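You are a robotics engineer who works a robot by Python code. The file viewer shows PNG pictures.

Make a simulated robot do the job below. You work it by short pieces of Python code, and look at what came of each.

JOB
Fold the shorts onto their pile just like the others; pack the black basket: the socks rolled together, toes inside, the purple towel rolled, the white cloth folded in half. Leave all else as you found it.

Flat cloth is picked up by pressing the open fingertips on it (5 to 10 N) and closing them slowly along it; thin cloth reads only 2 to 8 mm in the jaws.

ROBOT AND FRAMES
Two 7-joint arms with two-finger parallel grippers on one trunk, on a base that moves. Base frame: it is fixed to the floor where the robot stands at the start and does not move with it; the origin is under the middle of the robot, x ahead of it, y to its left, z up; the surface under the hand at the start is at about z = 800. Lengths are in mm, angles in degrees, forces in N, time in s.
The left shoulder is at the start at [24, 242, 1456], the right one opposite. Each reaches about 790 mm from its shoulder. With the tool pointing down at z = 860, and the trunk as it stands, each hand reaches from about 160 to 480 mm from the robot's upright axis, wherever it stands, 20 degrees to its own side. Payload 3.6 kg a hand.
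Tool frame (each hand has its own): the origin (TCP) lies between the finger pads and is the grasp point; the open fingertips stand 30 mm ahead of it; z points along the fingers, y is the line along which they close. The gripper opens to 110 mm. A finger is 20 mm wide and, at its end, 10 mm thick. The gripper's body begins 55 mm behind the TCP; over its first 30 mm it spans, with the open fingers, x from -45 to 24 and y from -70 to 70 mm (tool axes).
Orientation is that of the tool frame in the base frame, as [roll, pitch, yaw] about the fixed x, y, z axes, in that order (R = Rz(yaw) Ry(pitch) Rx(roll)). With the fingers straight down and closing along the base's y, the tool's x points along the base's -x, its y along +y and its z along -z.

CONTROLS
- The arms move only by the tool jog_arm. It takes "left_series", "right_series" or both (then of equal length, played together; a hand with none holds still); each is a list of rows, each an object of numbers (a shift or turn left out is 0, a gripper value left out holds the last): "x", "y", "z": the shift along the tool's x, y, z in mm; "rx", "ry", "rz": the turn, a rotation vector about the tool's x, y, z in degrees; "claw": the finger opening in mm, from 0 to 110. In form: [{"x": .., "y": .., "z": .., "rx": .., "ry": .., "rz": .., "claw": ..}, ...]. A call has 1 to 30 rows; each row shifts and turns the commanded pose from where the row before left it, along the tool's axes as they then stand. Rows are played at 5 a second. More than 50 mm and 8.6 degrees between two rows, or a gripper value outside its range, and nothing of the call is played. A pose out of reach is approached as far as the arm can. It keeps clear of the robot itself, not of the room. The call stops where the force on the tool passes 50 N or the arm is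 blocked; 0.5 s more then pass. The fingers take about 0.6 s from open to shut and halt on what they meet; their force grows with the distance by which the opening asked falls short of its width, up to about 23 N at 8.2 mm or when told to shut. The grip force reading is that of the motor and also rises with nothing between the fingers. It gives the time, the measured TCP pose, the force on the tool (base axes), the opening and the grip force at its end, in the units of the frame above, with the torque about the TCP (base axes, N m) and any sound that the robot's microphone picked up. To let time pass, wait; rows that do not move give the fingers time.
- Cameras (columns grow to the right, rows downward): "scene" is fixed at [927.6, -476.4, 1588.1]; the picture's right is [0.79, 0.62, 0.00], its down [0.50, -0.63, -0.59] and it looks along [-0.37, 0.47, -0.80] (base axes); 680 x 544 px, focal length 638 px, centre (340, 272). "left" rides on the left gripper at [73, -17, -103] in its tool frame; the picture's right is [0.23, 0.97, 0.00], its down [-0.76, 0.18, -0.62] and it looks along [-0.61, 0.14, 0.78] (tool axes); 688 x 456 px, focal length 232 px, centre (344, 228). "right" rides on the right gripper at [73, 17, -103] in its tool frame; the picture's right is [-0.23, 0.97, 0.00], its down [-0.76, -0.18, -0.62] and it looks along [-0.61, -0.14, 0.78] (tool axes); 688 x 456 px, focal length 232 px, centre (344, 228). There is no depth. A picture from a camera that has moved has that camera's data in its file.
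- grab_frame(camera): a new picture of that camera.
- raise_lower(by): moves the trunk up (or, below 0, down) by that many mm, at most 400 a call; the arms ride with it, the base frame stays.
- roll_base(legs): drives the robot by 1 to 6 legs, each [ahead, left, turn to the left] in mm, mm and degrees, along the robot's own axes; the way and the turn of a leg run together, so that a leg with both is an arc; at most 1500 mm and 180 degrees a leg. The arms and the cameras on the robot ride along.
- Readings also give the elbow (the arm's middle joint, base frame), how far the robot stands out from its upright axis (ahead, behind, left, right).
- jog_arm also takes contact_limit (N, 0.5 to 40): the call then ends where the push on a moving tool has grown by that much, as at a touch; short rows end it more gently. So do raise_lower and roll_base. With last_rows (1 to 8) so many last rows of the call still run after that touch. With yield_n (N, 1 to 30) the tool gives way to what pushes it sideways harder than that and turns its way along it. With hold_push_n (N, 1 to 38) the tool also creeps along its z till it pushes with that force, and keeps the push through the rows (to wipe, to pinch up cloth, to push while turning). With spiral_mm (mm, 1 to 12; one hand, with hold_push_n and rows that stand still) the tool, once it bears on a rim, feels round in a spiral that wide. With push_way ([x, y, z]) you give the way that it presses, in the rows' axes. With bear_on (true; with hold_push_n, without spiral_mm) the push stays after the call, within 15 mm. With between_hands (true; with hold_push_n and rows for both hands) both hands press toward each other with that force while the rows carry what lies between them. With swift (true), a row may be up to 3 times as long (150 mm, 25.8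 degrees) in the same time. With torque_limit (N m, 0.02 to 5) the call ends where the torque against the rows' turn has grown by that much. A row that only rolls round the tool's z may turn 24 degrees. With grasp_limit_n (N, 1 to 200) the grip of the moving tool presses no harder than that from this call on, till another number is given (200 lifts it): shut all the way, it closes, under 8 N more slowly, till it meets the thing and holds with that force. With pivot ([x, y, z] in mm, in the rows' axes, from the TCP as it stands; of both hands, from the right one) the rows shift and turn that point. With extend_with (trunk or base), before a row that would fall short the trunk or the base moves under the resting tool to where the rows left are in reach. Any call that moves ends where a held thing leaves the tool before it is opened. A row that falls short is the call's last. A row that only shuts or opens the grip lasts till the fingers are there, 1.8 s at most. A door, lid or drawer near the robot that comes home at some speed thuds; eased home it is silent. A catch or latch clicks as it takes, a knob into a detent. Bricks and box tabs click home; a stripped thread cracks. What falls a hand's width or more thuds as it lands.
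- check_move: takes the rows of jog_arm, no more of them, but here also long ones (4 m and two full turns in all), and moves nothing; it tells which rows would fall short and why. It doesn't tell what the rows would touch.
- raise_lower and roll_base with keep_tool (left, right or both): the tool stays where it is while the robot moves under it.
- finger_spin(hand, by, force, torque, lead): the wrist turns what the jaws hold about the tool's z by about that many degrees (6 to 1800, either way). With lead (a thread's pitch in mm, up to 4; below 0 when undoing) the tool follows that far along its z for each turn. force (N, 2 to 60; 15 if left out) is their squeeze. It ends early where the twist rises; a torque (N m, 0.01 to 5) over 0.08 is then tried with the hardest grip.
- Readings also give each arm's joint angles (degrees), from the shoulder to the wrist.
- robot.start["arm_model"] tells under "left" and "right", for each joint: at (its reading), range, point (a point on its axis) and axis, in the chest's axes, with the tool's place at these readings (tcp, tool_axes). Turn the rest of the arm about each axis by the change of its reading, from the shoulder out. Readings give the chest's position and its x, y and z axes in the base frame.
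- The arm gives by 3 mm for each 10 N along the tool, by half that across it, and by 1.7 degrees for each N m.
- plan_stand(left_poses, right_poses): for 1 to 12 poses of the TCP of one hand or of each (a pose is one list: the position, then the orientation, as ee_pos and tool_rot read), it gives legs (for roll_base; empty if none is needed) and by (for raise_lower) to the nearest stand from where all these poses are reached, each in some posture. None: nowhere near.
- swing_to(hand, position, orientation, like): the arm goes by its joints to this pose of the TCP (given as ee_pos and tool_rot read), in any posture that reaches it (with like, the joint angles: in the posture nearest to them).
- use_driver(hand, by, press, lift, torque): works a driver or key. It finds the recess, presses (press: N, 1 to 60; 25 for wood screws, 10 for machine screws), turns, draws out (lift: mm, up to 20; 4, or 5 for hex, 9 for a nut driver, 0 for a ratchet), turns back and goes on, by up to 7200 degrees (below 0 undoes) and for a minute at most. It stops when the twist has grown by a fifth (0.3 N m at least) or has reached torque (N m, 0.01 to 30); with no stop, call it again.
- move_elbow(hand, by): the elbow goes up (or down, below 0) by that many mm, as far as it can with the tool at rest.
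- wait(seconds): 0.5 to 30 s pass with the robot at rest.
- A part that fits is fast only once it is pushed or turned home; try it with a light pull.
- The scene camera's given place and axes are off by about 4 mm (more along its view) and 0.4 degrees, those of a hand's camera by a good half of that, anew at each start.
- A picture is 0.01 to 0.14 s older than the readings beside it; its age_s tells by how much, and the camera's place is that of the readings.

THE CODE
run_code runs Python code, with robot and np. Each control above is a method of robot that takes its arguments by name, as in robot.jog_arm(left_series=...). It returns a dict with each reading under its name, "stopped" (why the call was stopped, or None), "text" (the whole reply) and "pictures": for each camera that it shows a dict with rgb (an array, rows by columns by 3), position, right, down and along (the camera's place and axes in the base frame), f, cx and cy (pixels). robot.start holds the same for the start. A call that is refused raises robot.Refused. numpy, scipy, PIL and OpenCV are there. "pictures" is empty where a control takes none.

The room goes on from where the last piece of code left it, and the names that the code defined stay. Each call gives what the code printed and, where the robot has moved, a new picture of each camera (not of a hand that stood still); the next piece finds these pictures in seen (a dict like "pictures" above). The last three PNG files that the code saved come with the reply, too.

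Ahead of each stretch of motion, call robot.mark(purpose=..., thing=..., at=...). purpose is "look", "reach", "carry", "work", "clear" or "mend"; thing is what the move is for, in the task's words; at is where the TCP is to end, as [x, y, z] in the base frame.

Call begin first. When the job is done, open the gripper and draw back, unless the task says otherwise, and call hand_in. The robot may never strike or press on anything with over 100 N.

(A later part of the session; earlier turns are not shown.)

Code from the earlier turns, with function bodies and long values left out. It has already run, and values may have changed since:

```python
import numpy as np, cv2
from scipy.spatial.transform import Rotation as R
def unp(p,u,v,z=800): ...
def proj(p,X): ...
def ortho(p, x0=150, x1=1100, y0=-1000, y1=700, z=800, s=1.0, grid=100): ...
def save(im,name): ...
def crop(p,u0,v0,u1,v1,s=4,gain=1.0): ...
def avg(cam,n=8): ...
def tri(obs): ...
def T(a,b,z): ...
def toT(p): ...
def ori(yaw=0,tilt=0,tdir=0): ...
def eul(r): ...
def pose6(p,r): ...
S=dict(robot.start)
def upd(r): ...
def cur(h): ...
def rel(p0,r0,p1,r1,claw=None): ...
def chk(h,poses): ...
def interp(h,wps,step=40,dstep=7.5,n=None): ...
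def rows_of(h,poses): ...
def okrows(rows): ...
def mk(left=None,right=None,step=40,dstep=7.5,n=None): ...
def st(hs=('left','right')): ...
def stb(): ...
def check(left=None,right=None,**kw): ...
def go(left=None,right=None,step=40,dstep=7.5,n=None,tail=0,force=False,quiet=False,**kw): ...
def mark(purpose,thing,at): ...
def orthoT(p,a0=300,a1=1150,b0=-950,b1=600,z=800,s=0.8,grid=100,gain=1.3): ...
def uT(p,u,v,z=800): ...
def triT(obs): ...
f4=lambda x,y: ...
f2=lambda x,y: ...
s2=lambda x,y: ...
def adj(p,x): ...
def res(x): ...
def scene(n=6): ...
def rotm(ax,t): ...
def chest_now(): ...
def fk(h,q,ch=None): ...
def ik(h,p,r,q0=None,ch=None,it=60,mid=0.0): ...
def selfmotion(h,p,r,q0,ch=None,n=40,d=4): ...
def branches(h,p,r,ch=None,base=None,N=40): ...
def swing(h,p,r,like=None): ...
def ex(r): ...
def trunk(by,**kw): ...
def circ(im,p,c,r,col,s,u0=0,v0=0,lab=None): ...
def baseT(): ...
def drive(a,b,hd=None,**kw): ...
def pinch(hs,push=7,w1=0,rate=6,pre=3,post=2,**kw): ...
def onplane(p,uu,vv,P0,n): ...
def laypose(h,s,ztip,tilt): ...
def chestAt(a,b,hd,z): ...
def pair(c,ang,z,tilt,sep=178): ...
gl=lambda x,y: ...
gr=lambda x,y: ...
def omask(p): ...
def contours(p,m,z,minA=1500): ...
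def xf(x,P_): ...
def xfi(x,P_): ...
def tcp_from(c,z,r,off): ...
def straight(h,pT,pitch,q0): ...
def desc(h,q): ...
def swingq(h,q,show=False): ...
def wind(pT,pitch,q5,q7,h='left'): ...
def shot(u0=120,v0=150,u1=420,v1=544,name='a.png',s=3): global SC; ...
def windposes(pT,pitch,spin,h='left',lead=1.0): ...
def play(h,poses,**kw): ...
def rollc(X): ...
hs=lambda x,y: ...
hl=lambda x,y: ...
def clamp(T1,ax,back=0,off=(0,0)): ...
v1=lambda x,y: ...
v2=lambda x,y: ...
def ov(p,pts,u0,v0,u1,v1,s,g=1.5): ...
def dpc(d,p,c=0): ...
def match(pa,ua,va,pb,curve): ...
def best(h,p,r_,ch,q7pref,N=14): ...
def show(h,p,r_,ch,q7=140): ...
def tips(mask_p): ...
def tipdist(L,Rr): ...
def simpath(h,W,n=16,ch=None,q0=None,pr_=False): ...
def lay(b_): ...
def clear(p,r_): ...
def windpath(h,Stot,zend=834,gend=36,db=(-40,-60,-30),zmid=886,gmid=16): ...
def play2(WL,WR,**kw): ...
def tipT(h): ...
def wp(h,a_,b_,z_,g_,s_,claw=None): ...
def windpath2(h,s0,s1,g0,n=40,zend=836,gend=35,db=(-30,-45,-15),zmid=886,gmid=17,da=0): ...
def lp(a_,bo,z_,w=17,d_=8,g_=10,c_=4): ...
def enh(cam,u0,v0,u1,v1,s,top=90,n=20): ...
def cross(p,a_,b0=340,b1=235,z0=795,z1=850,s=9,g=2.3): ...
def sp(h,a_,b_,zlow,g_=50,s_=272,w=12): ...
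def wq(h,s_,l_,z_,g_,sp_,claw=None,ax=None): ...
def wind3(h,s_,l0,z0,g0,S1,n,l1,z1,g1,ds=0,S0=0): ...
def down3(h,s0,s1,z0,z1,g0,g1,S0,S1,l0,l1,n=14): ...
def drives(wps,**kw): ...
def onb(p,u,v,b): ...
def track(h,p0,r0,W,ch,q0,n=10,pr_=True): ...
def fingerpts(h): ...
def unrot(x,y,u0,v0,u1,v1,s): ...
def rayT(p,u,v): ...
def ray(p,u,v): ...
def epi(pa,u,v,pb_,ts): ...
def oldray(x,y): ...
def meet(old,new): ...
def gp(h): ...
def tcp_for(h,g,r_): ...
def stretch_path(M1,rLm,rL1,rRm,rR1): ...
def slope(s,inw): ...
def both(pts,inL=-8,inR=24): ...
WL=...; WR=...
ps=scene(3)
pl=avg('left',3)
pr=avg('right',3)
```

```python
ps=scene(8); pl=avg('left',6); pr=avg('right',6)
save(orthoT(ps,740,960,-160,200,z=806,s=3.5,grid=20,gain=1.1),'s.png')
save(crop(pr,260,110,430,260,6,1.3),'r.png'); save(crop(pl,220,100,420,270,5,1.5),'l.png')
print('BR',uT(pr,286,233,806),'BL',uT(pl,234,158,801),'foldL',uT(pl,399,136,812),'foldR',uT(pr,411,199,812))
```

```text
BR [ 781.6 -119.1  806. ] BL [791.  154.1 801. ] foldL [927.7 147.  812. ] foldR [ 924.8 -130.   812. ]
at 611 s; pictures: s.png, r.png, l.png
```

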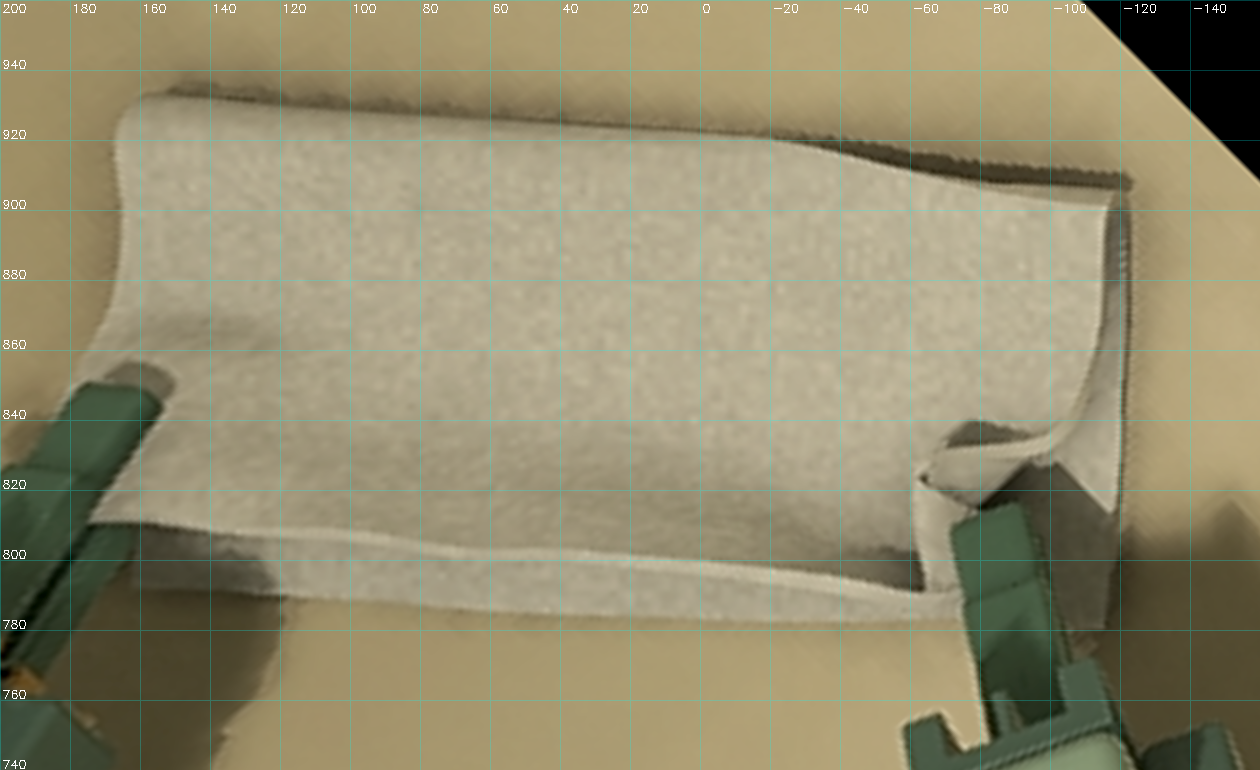

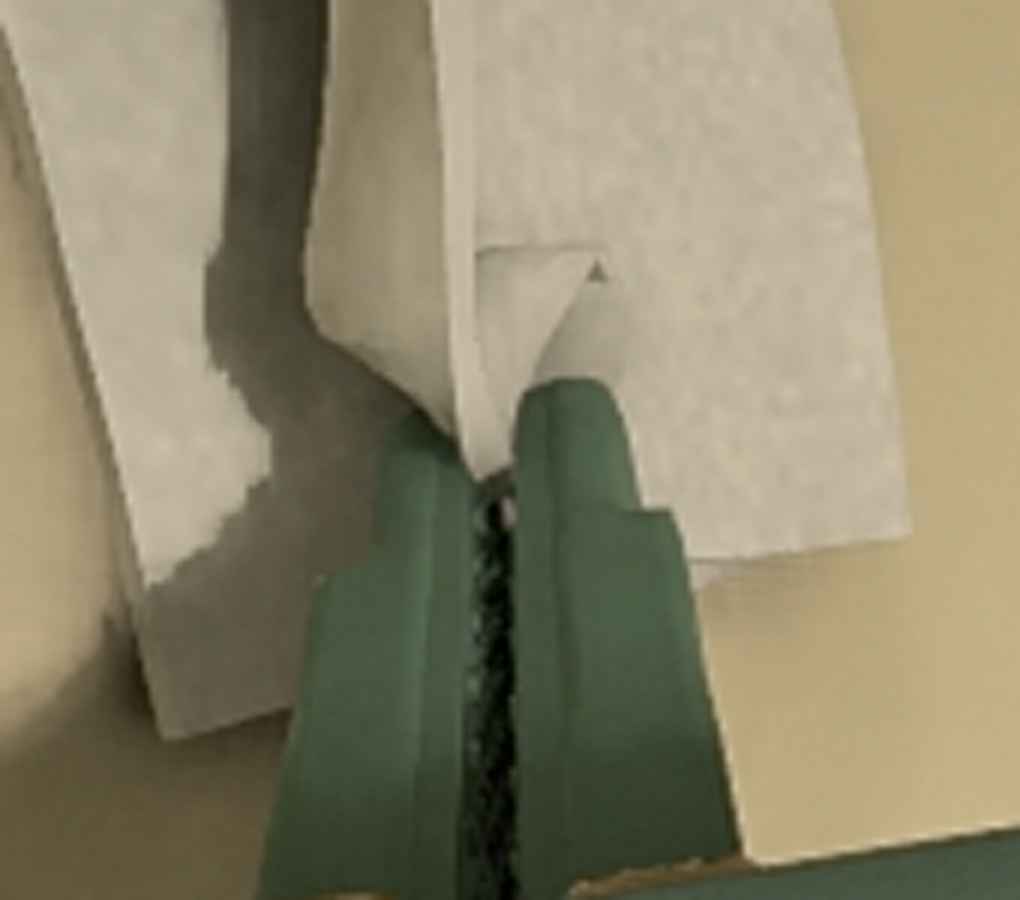

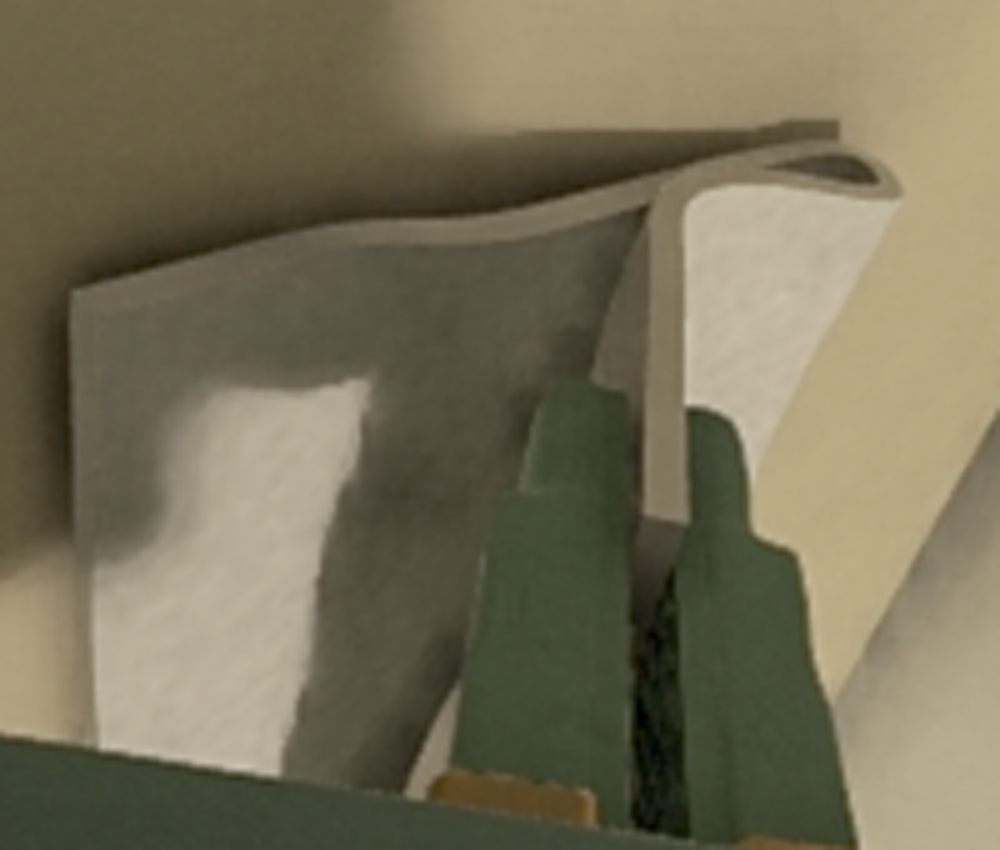

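```python
WL,WR=both([((824,136,831),(800,-95,834),42),((816,136,823),(796,-95,825),42)])
print(clear(*WL[-1]),clear(*WR[-1]))
mark('work','white cloth',WL[-1][0])
r=go(left=WL,right=WR,step=8,tail=1)
rel=[{'y':3,'claw':10},{'y':3,'claw':16},{'claw':16}]
mark('clear','white cloth',cur('left')[0]+T(-90,20,60))
upd(robot.jog_arm(left_series=rel,right_series=rel))
pL,rL=cur('left'); pR,rR=cur('right')
r=go(left=[(pL+T(-22,4,0),rL),(pL+T(-48,8,4),rL),(pL+T(-90,20,60),rL)],right=[(pR+T(-14,-14,0),rR),(pR+T(-35,-32,6),rR),(pR+T(-80,-50,60),rR)],step=14,tail=2)
ps=scene(8)
save(crop(ps,340,280,620,540,3.5,1.2),'s.png'); save(orthoT(ps,740,960,-160,200,z=806,s=3.5,grid=20,gain=1.1),'o.png')
```

```text
815.1281697928008 805.6240399789451
["left joints allow a turn about the tool's z of: [240.0, -150.0]", "right joints allow a turn about the tool's z of: [90.0, -360.0]"]
left T [804.6 137.9 833.3] z [ 0.74 -0.14 -0.66] y [ 0.67 -0.    0.74] w 3.4 g 22.6 F [0.3 0.1 0.2] q [38, 25, -65, 74, 14, -45, -13] elb [ 457.  338. 1060.]
right T [ 783.  -111.2  837.1] z [ 0.68  0.41 -0.61] y [ 0.67 -0.    0.75] w 2.6 g 22.6 F [0.6 1.5 3.4] q [24, 17, -40, 77, 32, -35, 123] elb [ 410. -330. 1017.]
Traceback (most recent call last):
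  File "code208", line 9, in <module>
    r=go(left=[(pL+T(-22,4,0),rL),(pL+T(-48,8,4),rL),(pL+T(-90,20,60),rL)],right=[(pR+T(-14,-14,0),rR),(pR+T(-35,-32,6),rR),(pR+T(-80,-50,60),rR)],step=14,tail=2)
  File "code5", line 44, in go
    RW,n=mk(left,right,step,dstep,n)
         ~~^^^^^^^^^^^^^^^^^^^^^^^^^
  File "code5", line 30, in mk
    RW={h:rows_of(h,interp(h,w,step,dstep,n)) for h,w in W.items()}
          ~~~~~~~^^^^^^^^^^^^^^^^^^^^^^^^^^^^
  File "code5", line 23, in rows_of
    for q,s,c in poses: rows.append(rel(p,r,q,s,c)); p,r=q,s
                                    ~~~^^^^^^^^^^^
TypeError: 'list' object is not callable
at 613 s; pictures: scene, right, left
```

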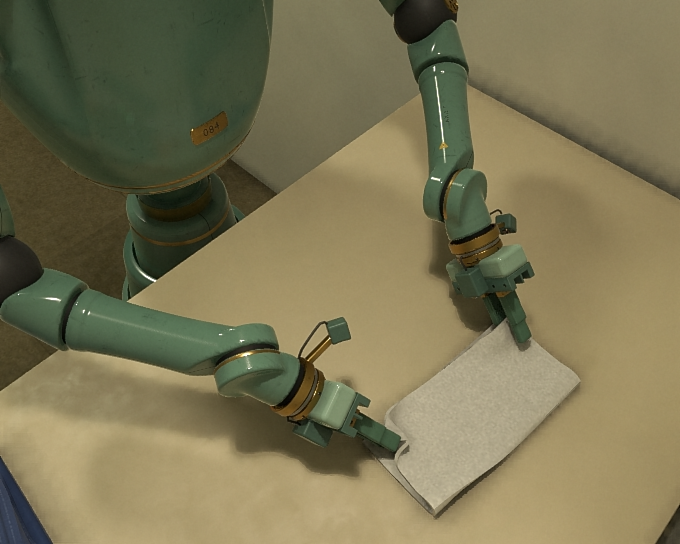

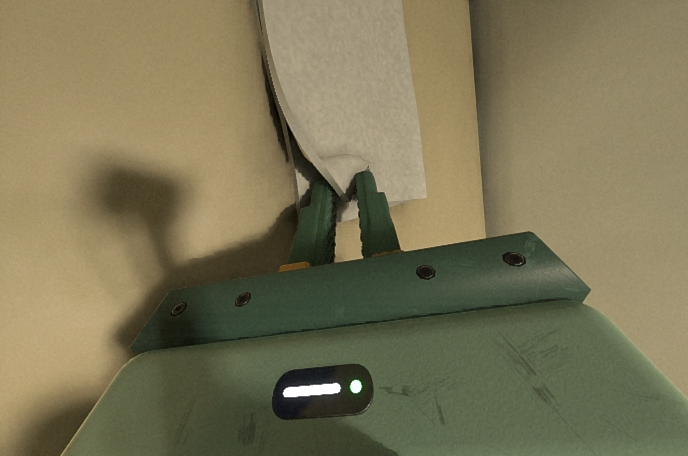

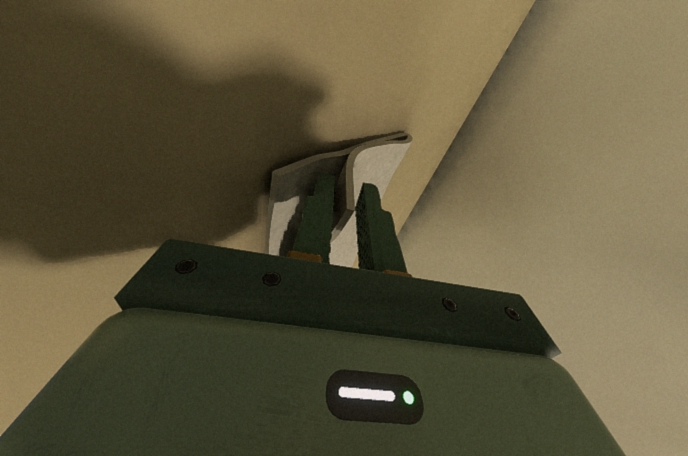

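```python
import linecache
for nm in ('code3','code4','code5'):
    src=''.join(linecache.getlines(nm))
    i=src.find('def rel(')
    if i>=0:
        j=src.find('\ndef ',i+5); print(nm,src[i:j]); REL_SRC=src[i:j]
st()
ps=scene(8); pr=avg('right',6)
save(crop(ps,350,380,470,520,7,1.2),'s.png'); save(crop(pr,260,110,430,260,6,1.3),'r.png')
```

```text
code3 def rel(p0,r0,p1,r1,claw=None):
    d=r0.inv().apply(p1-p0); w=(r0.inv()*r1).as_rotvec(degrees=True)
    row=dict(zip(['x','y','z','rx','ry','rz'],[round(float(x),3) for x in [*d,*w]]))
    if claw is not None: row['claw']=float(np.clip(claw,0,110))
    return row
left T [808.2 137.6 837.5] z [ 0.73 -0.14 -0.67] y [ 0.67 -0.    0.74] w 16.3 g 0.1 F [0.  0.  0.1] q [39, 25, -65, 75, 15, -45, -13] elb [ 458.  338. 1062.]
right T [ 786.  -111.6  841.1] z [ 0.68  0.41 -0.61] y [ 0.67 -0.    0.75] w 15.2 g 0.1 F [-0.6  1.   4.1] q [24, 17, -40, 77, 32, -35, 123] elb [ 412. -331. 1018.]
at 613 s; pictures: s.png, r.png
```

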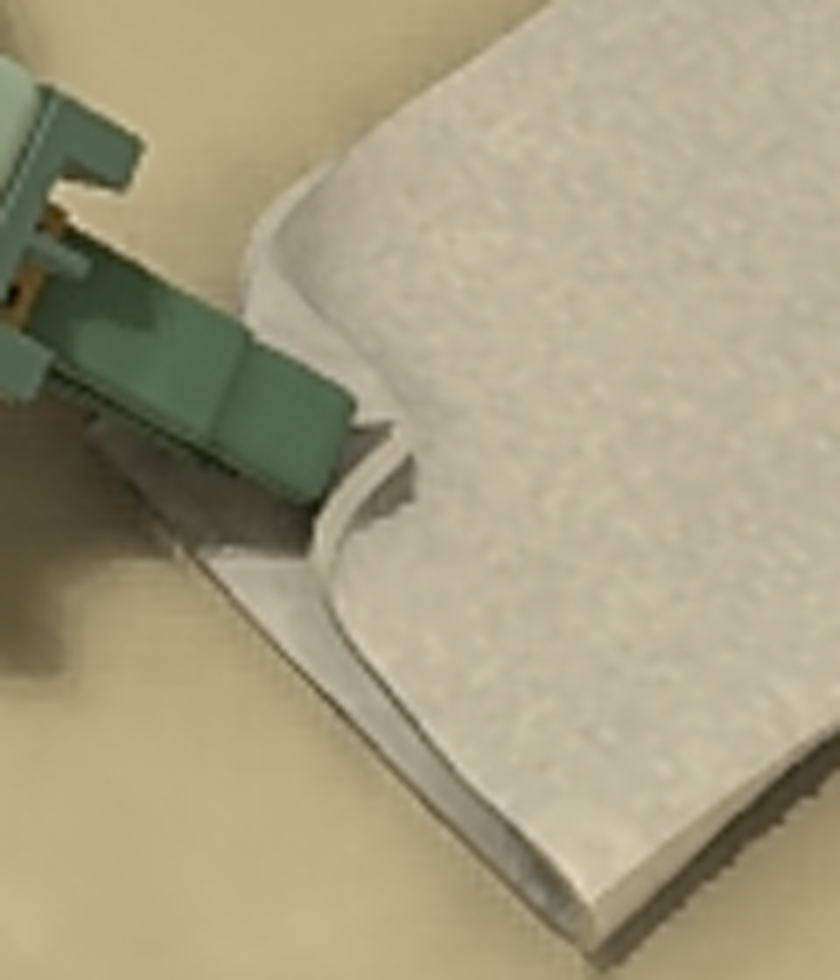

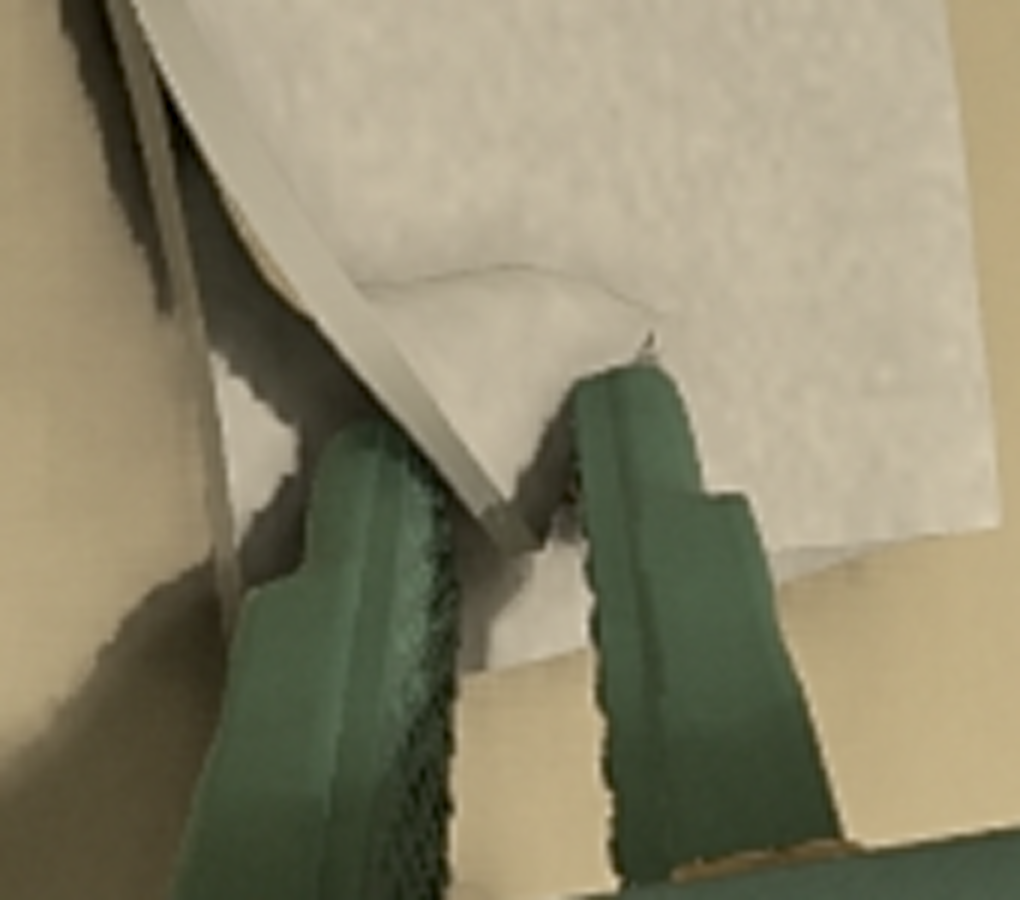

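```python
exec(REL_SRC)
p,r_=cur('right'); o,d=ray(pr,345.8,199.2)
for t in (120,128,136,144): X=o+d*t; print(toT(X).round(),r_.inv().apply(X-p).round())
print(triT([(pr,260+652/6,110+340/6),(ps,350+405/7,380+428/7)]))
```

```text
[ 784. -101.  848.] [12.  4. -1.]
[ 789. -102.  842.] [8. 3. 6.]
[ 795. -103.  836.] [ 4.  2. 13.]
[ 800. -104.  830.] [ 0.  1. 20.]
(array([823.3, -86.1, 833.3]), [[0.5, -2.4], [-1.1, 0.7]])
at 613 s; pictures: none, as the robot has not moved
```

```python
mark('mend','white cloth',T(764,-126,838))
upd(robot.jog_arm(right_series=[{'y':1.5,'claw':8},{'y':0.5,'claw':0},{'claw':0}],grasp_limit_n=20)); st(['right'])
pR,rR=cur('right')
r=go(right=[(pR+T(-12,-8,0),rR),(pR+T(-23,-14,-2),rR)],step=6,tail=1)
ps=scene(6); pr=avg('right',4)
save(crop(ps,330,380,470,520,7,1.2),'s.png'); save(crop(pr,260,110,430,260,6,1.3),'r.png')
```

```text
right T [ 788.5 -111.3  842.2] z [ 0.68  0.41 -0.61] y [ 0.67 -0.    0.75] w 2.5 g 22.5 F [0.  0.5 1.1] q [25, 17, -40, 76, 33, -36, 123] elb [ 414. -330. 1019.]
["right joints allow a turn about the tool's z of: [90.0, -360.0]"]
right T [ 765.5 -125.8  839.6] z [ 0.68  0.41 -0.61] y [ 0.67 -0.    0.75] w 2.5 g 23.1 F [0.2 0.8 1.1] q [21, 21, -40, 82, 31, -36, 125] elb [ 393. -349. 1016.]
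at 616 s; pictures: scene, right, s.png, r.png
```

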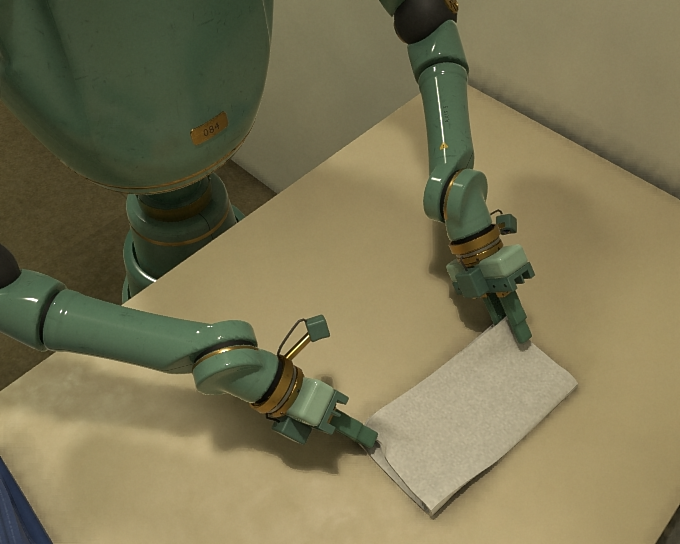

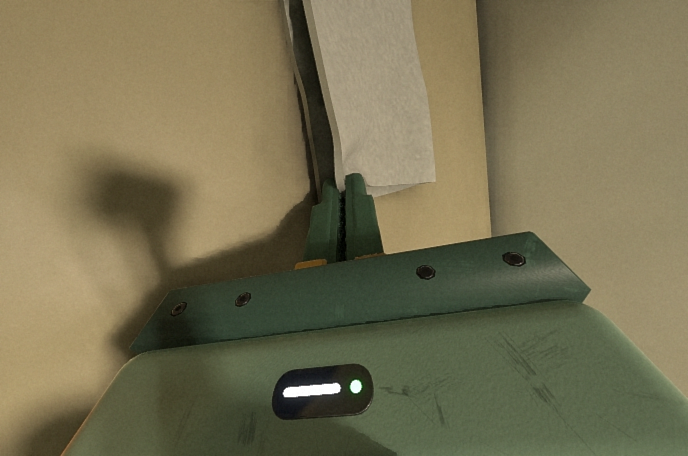

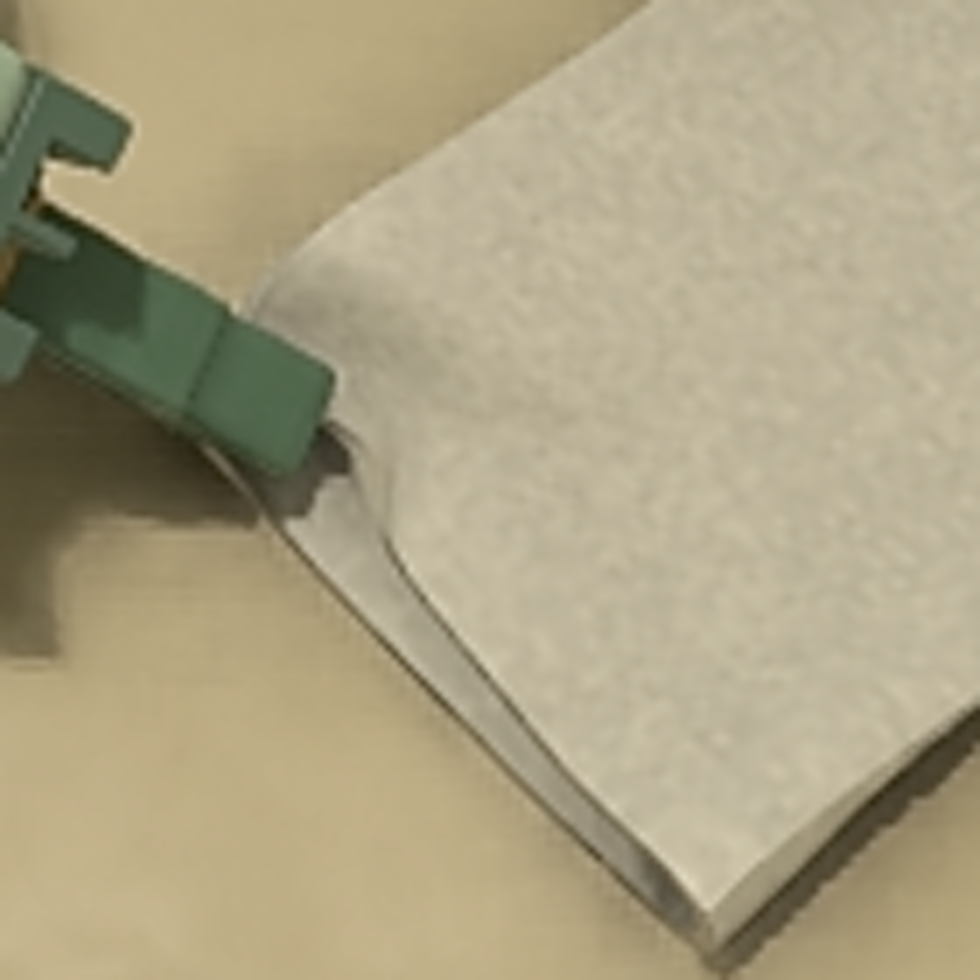

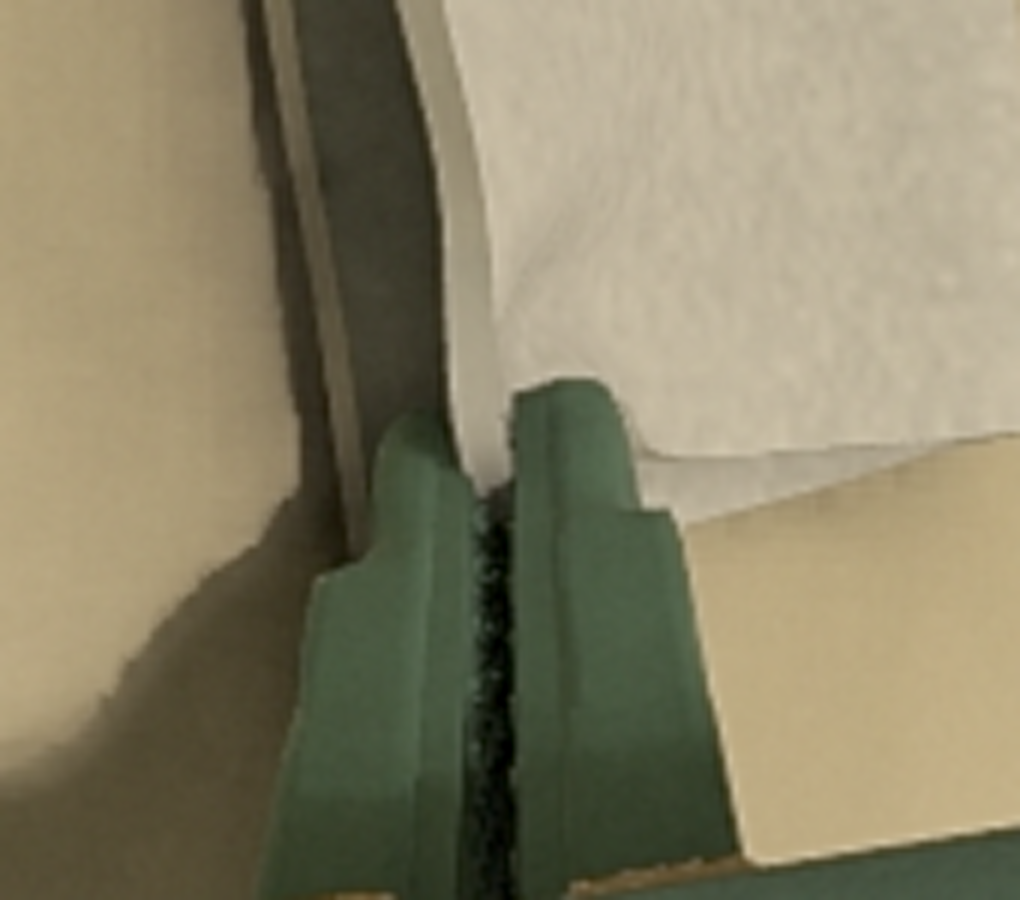

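```python
pL,rL=cur('left'); pR,rR=cur('right')
mark('clear','white cloth',pL+T(-90,20,60))
upd(robot.jog_arm(right_series=[{'y':3,'claw':10},{'y':3,'claw':16}]))
pL,rL=cur('left'); pR,rR=cur('right')
r=go(left=[(pL+T(-22,6,-1),rL),(pL+T(-48,12,3),rL),(pL+T(-85,25,55),rL)],right=[(pR+T(-14,-14,0),rR),(pR+T(-32,-30,5),rR),(pR+T(-70,-55,55),rR)],step=14,tail=2)
ps=scene(8)
save(crop(ps,340,280,620,540,3.5,1.2),'s.png'); save(orthoT(ps,740,960,-160,200,z=806,s=3.5,grid=20,gain=1.1),'o.png')
```

```text
["left joints allow a turn about the tool's z of: [240.0, -160.0]", "right joints allow a turn about the tool's z of: [80.0, -360.0]"]
left T [724.1 163.3 892.6] z [ 0.73 -0.14 -0.67] y [ 0.67 -0.    0.74] w 16.3 g 0.1 F [0.1 0.  0.1] q [29, 40, -60, 105, 18, -62, -7] elb [ 401.  409. 1069.]
right T [ 700.  -181.2  899.5] z [ 0.68  0.41 -0.61] y [0.66 0.01 0.75] w 15.5 g 0.0 F [0.2 0.7 1. ] q [9, 36, -34, 108, 35, -46, 133] elb [ 333. -424. 1034.]
at 619 s; pictures: scene, right, left, s.png, o.png
```

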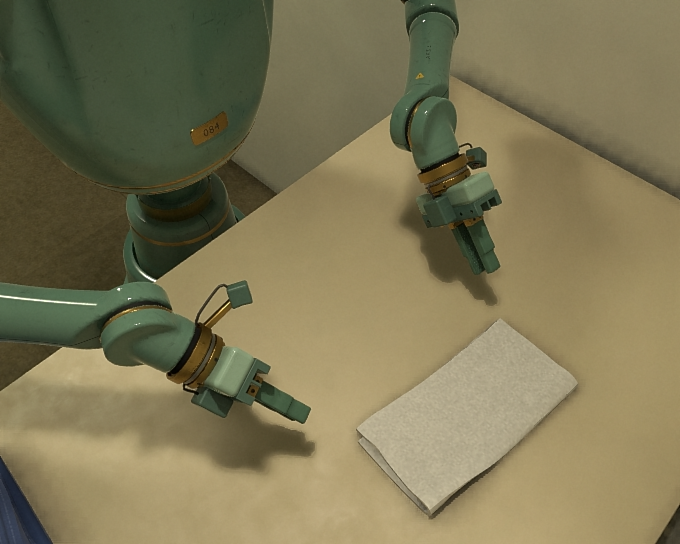

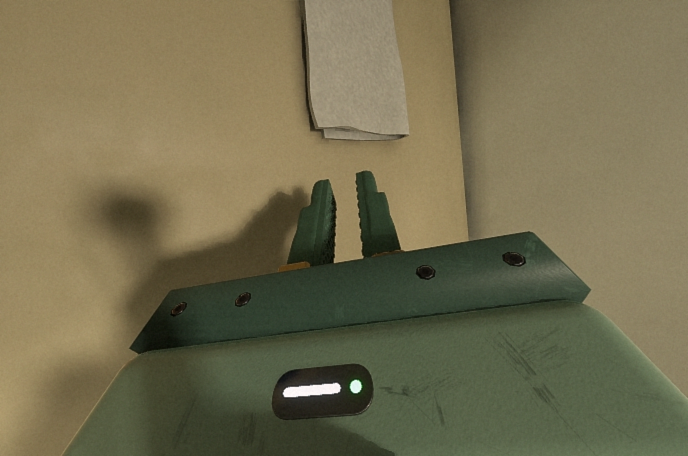

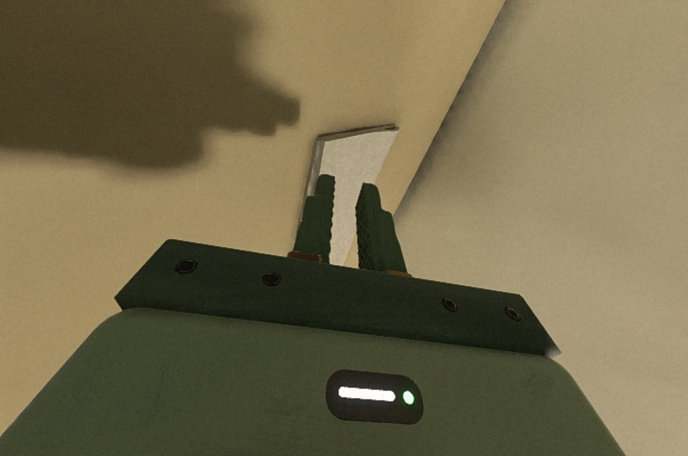

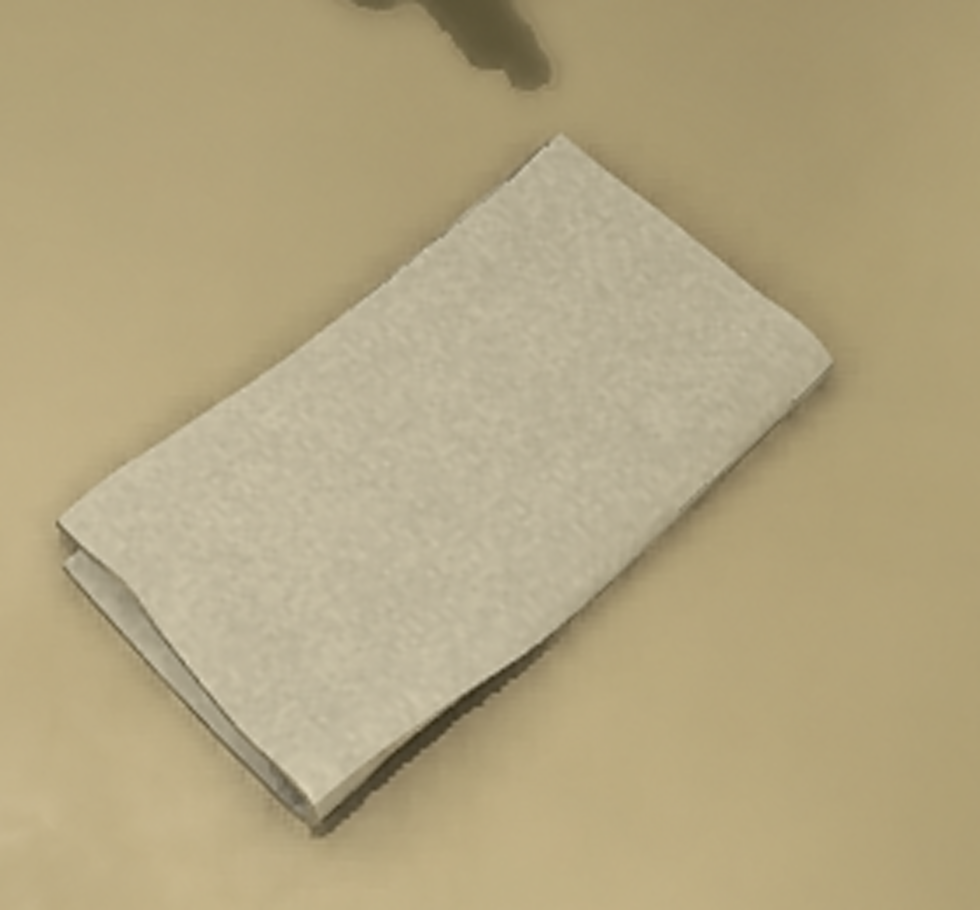

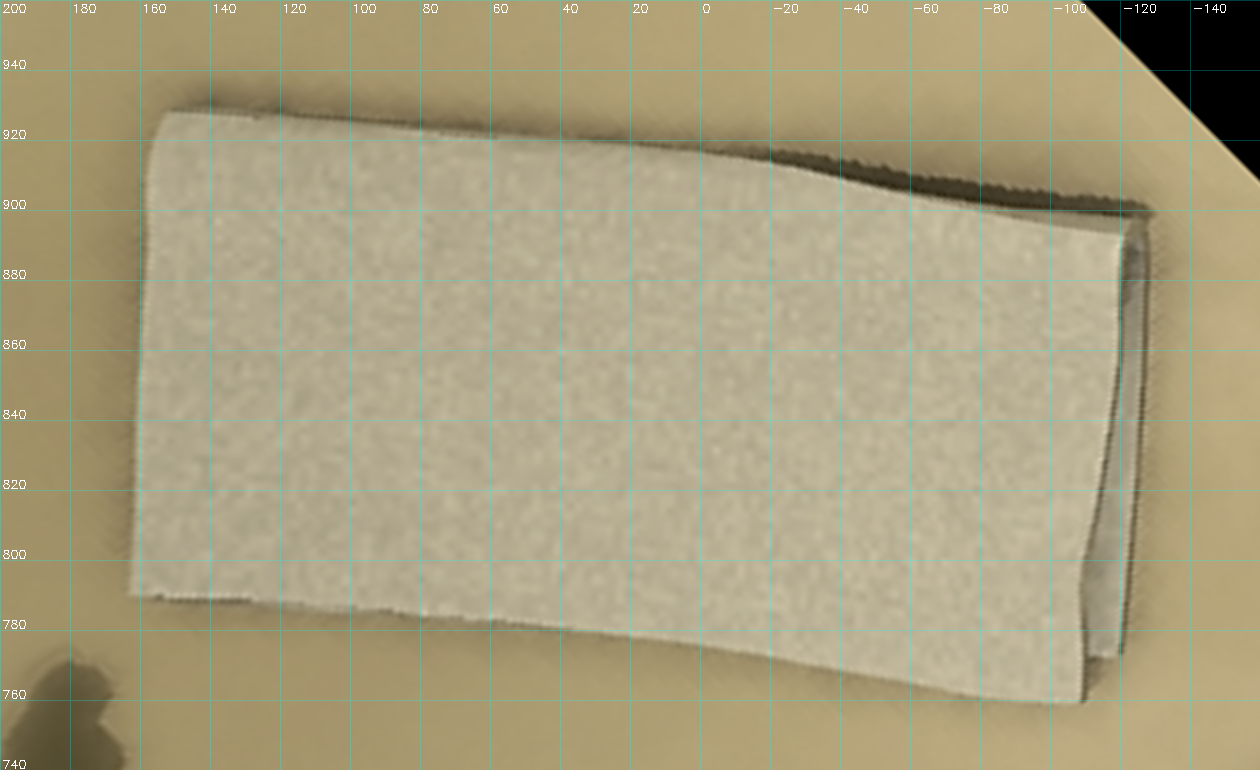

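```python
pr=avg('right',8)
save(orthoT(pr,740,940,-160,40,z=810,s=4,grid=20,gain=1.1),'r.png')
def tb(yaw,tl): return ori(yaw,tl,90+yaw)
chA=chestAt(243,-100,34.6,1296); chB=chestAt(243,-350,34.6,1296)
q0=np.array(S['right_joint angles'],float); p0,r0=cur('right')
a0,b0,h0=baseT(); Rd=R.from_euler('z',34.6-h0,degrees=True)
pA=T(243,-100,0)+Rd.apply(p0-T(a0,b0,0)); rA=Rd*r0; print(toT(pA).round())
q=track('right',pA,rA,[(T(800,-60,905),ori(-20,15,40)),(T(832,-80,860),tb(-4,0)),(T(832,-80,838),tb(-4,0)),(T(830,-85,950),tb(-3,15)),(T(822,-150,1140),tb(0,48))],chA,q0)
print('B'); q=track('right',T(822,-400,1140),tb(0,48),[(T(822,-530,1135),tb(0,48)),(T(822,-530,1040),tb(0,42)),(T(822,-640,940),tb(0,25)),(T(822,-740,842),tb(0,3)),(T(800,-700,1000),tb(0,10))],chB,q)
```

```text
[717.  26. 899.]
    0.0 [36, 45, -48, 98, 72, -92, 121] elb [ 654. -360. 1107.]
    0.0 [44, 38, -51, 73, 84, -99, 93] elb [ 668. -311. 1107.]
    0.0 [43, 36, -51, 69, 81, -95, 90] elb [ 663. -304. 1100.]
    0.0 [41, 50, -43, 92, 94, -94, 93] elb [ 669. -377. 1137.]
    0.2 [16, 82, -11, 107, 134, -66, 62] elb [ 626. -504. 1255.]
B
    0.2 [61, 103, -70, 100, 162, -67, 30] elb [ 569. -795. 1328.]
    0.2 [56, 97, -78, 98, 154, -56, 22] elb [ 593. -782. 1307.]
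    0.2 [49, 94, -86, 84, 146, -53, 13] elb [ 602. -776. 1292.]
    0.2 [43, 84, -92, 67, 127, -46, 17] elb [ 627. -752. 1245.]
    0.2 [51, 106, -81, 95, 128, -63, 33] elb [ 562. -798. 1338.]
at 619 s; pictures: r.png
```

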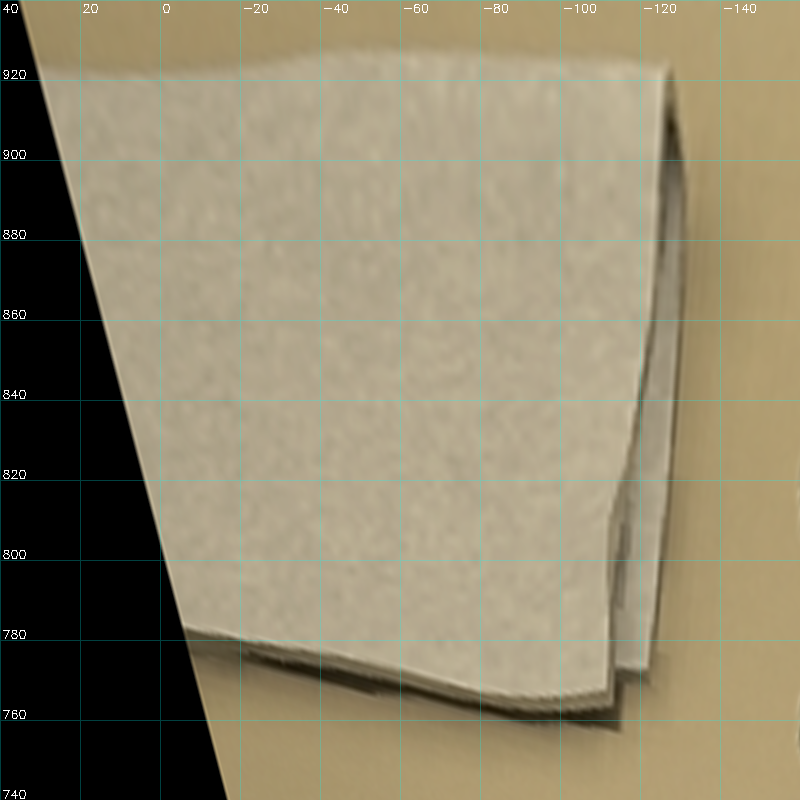

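```python
mark('reach','white cloth',T(838,-80,842))
drive(241,-90,34.6)
r=go(right=[(T(790,-40,905),ori(-25,20,40),40),(T(836,-79,875),tb(-4,2),56),(T(838,-80,852),tb(-4,0),56)],step=30,tail=1)
pr=avg('right',4); ps=scene(4)
save(crop(pr,150,40,600,290,3,1.2),'r.png'); save(orthoT(pr,740,940,-160,40,z=810,s=4,grid=20,gain=1.1),'o.png')
```

```text
left T [539.1 335.7 892. ] z [ 0.68  0.31 -0.66] y [0.55 0.38 0.74] w 16.3 g 0.0 F [-0.1 -0.2  0.3] q [29, 40, -60, 105, 18, -62, -7] elb [ 134.  353. 1069.]
right T [716.3  39.3 899.5] z [ 0.33  0.72 -0.61] y [0.54 0.38 0.75] w 15.5 g 0.1 F [-0.3  0.8  1.2] q [9, 35, -34, 108, 35, -46, 133] elb [ 553. -370. 1034.]
base [243.1 -90.7   0. ] hd 35.2 chest [ 262.  -73. 1295.] bow 3.9 trunk [-409.0, 354.0] out [520.0, 320.0, 500.0, 490.0] t 621.4
["right joints allow a turn about the tool's z of: [80.0, -260.0]"]
right T [837.1 -80.9 851.9] z [-0.  0. -1.] y [0.07 1.   0.  ] w 55.4 g 0.1 F [0.3 0.2 0.6] q [42, 38, -48, 72, 82, -98, 90] elb [ 662. -303. 1103.]
at 624 s; pictures: scene, right, left, r.png, o.png
```

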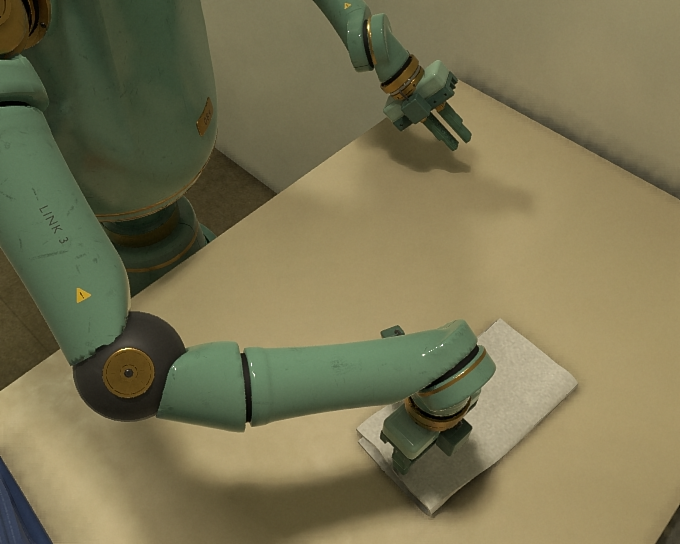

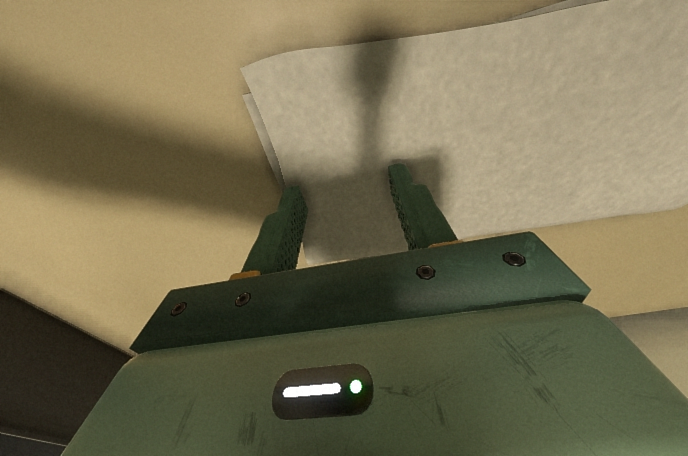

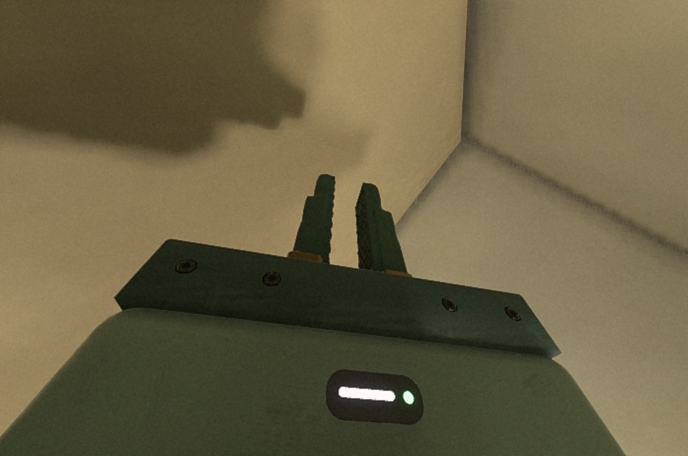

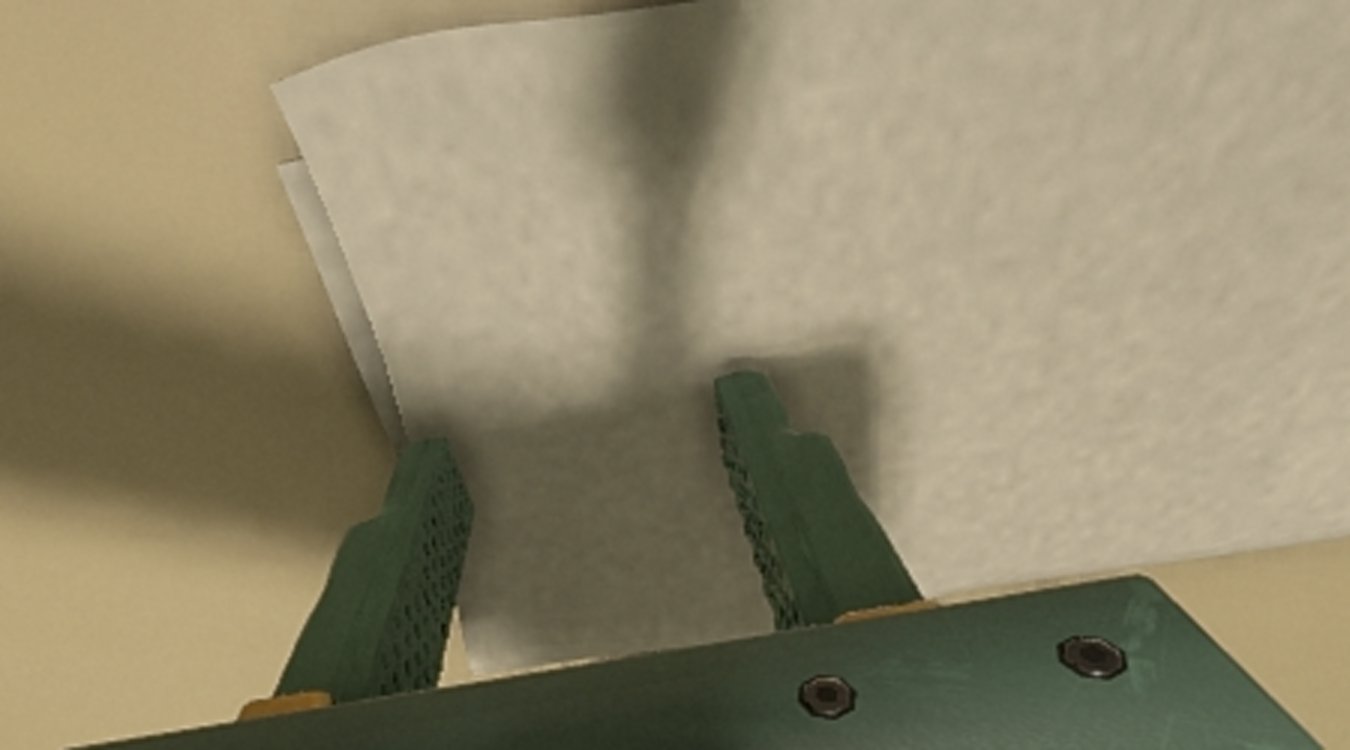

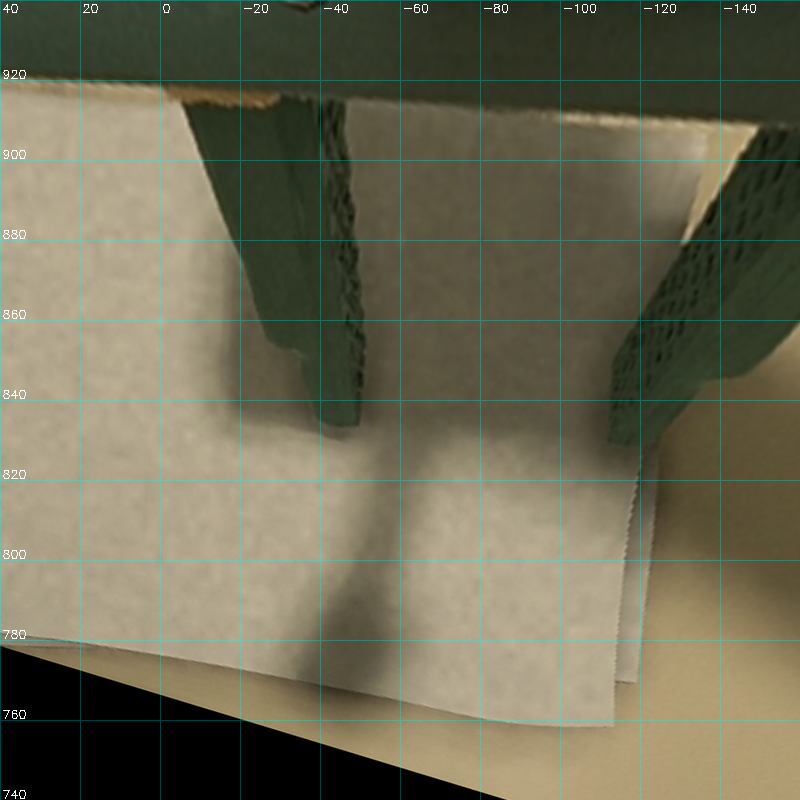

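```python
r=go(right=[(T(838,-77,840),tb(-4,0))],step=8,quiet=True)
pinch(['right'],push=8,rate=5,pre=4,post=3)
pr=avg('right',3); ps=scene(4)
save(crop(pr,150,40,600,290,3,1.2),'r.png'); save(crop(ps,340,400,480,530,7,1.2),'s.png')
```

```text
["right joints allow a turn about the tool's z of: [80.0, -260.0]"]
right T [838.7 -75.3 839.5] z [ 0.01  0.   -1.  ] y [0.08 1.   0.01] w 12.8 g 17.3 F [ 0.4 -0.2  8.1] q [42, 36, -48, 68, 80, -95, 88] elb [ 660. -294. 1098.]
at 629 s; pictures: scene, right, r.png, s.png
```

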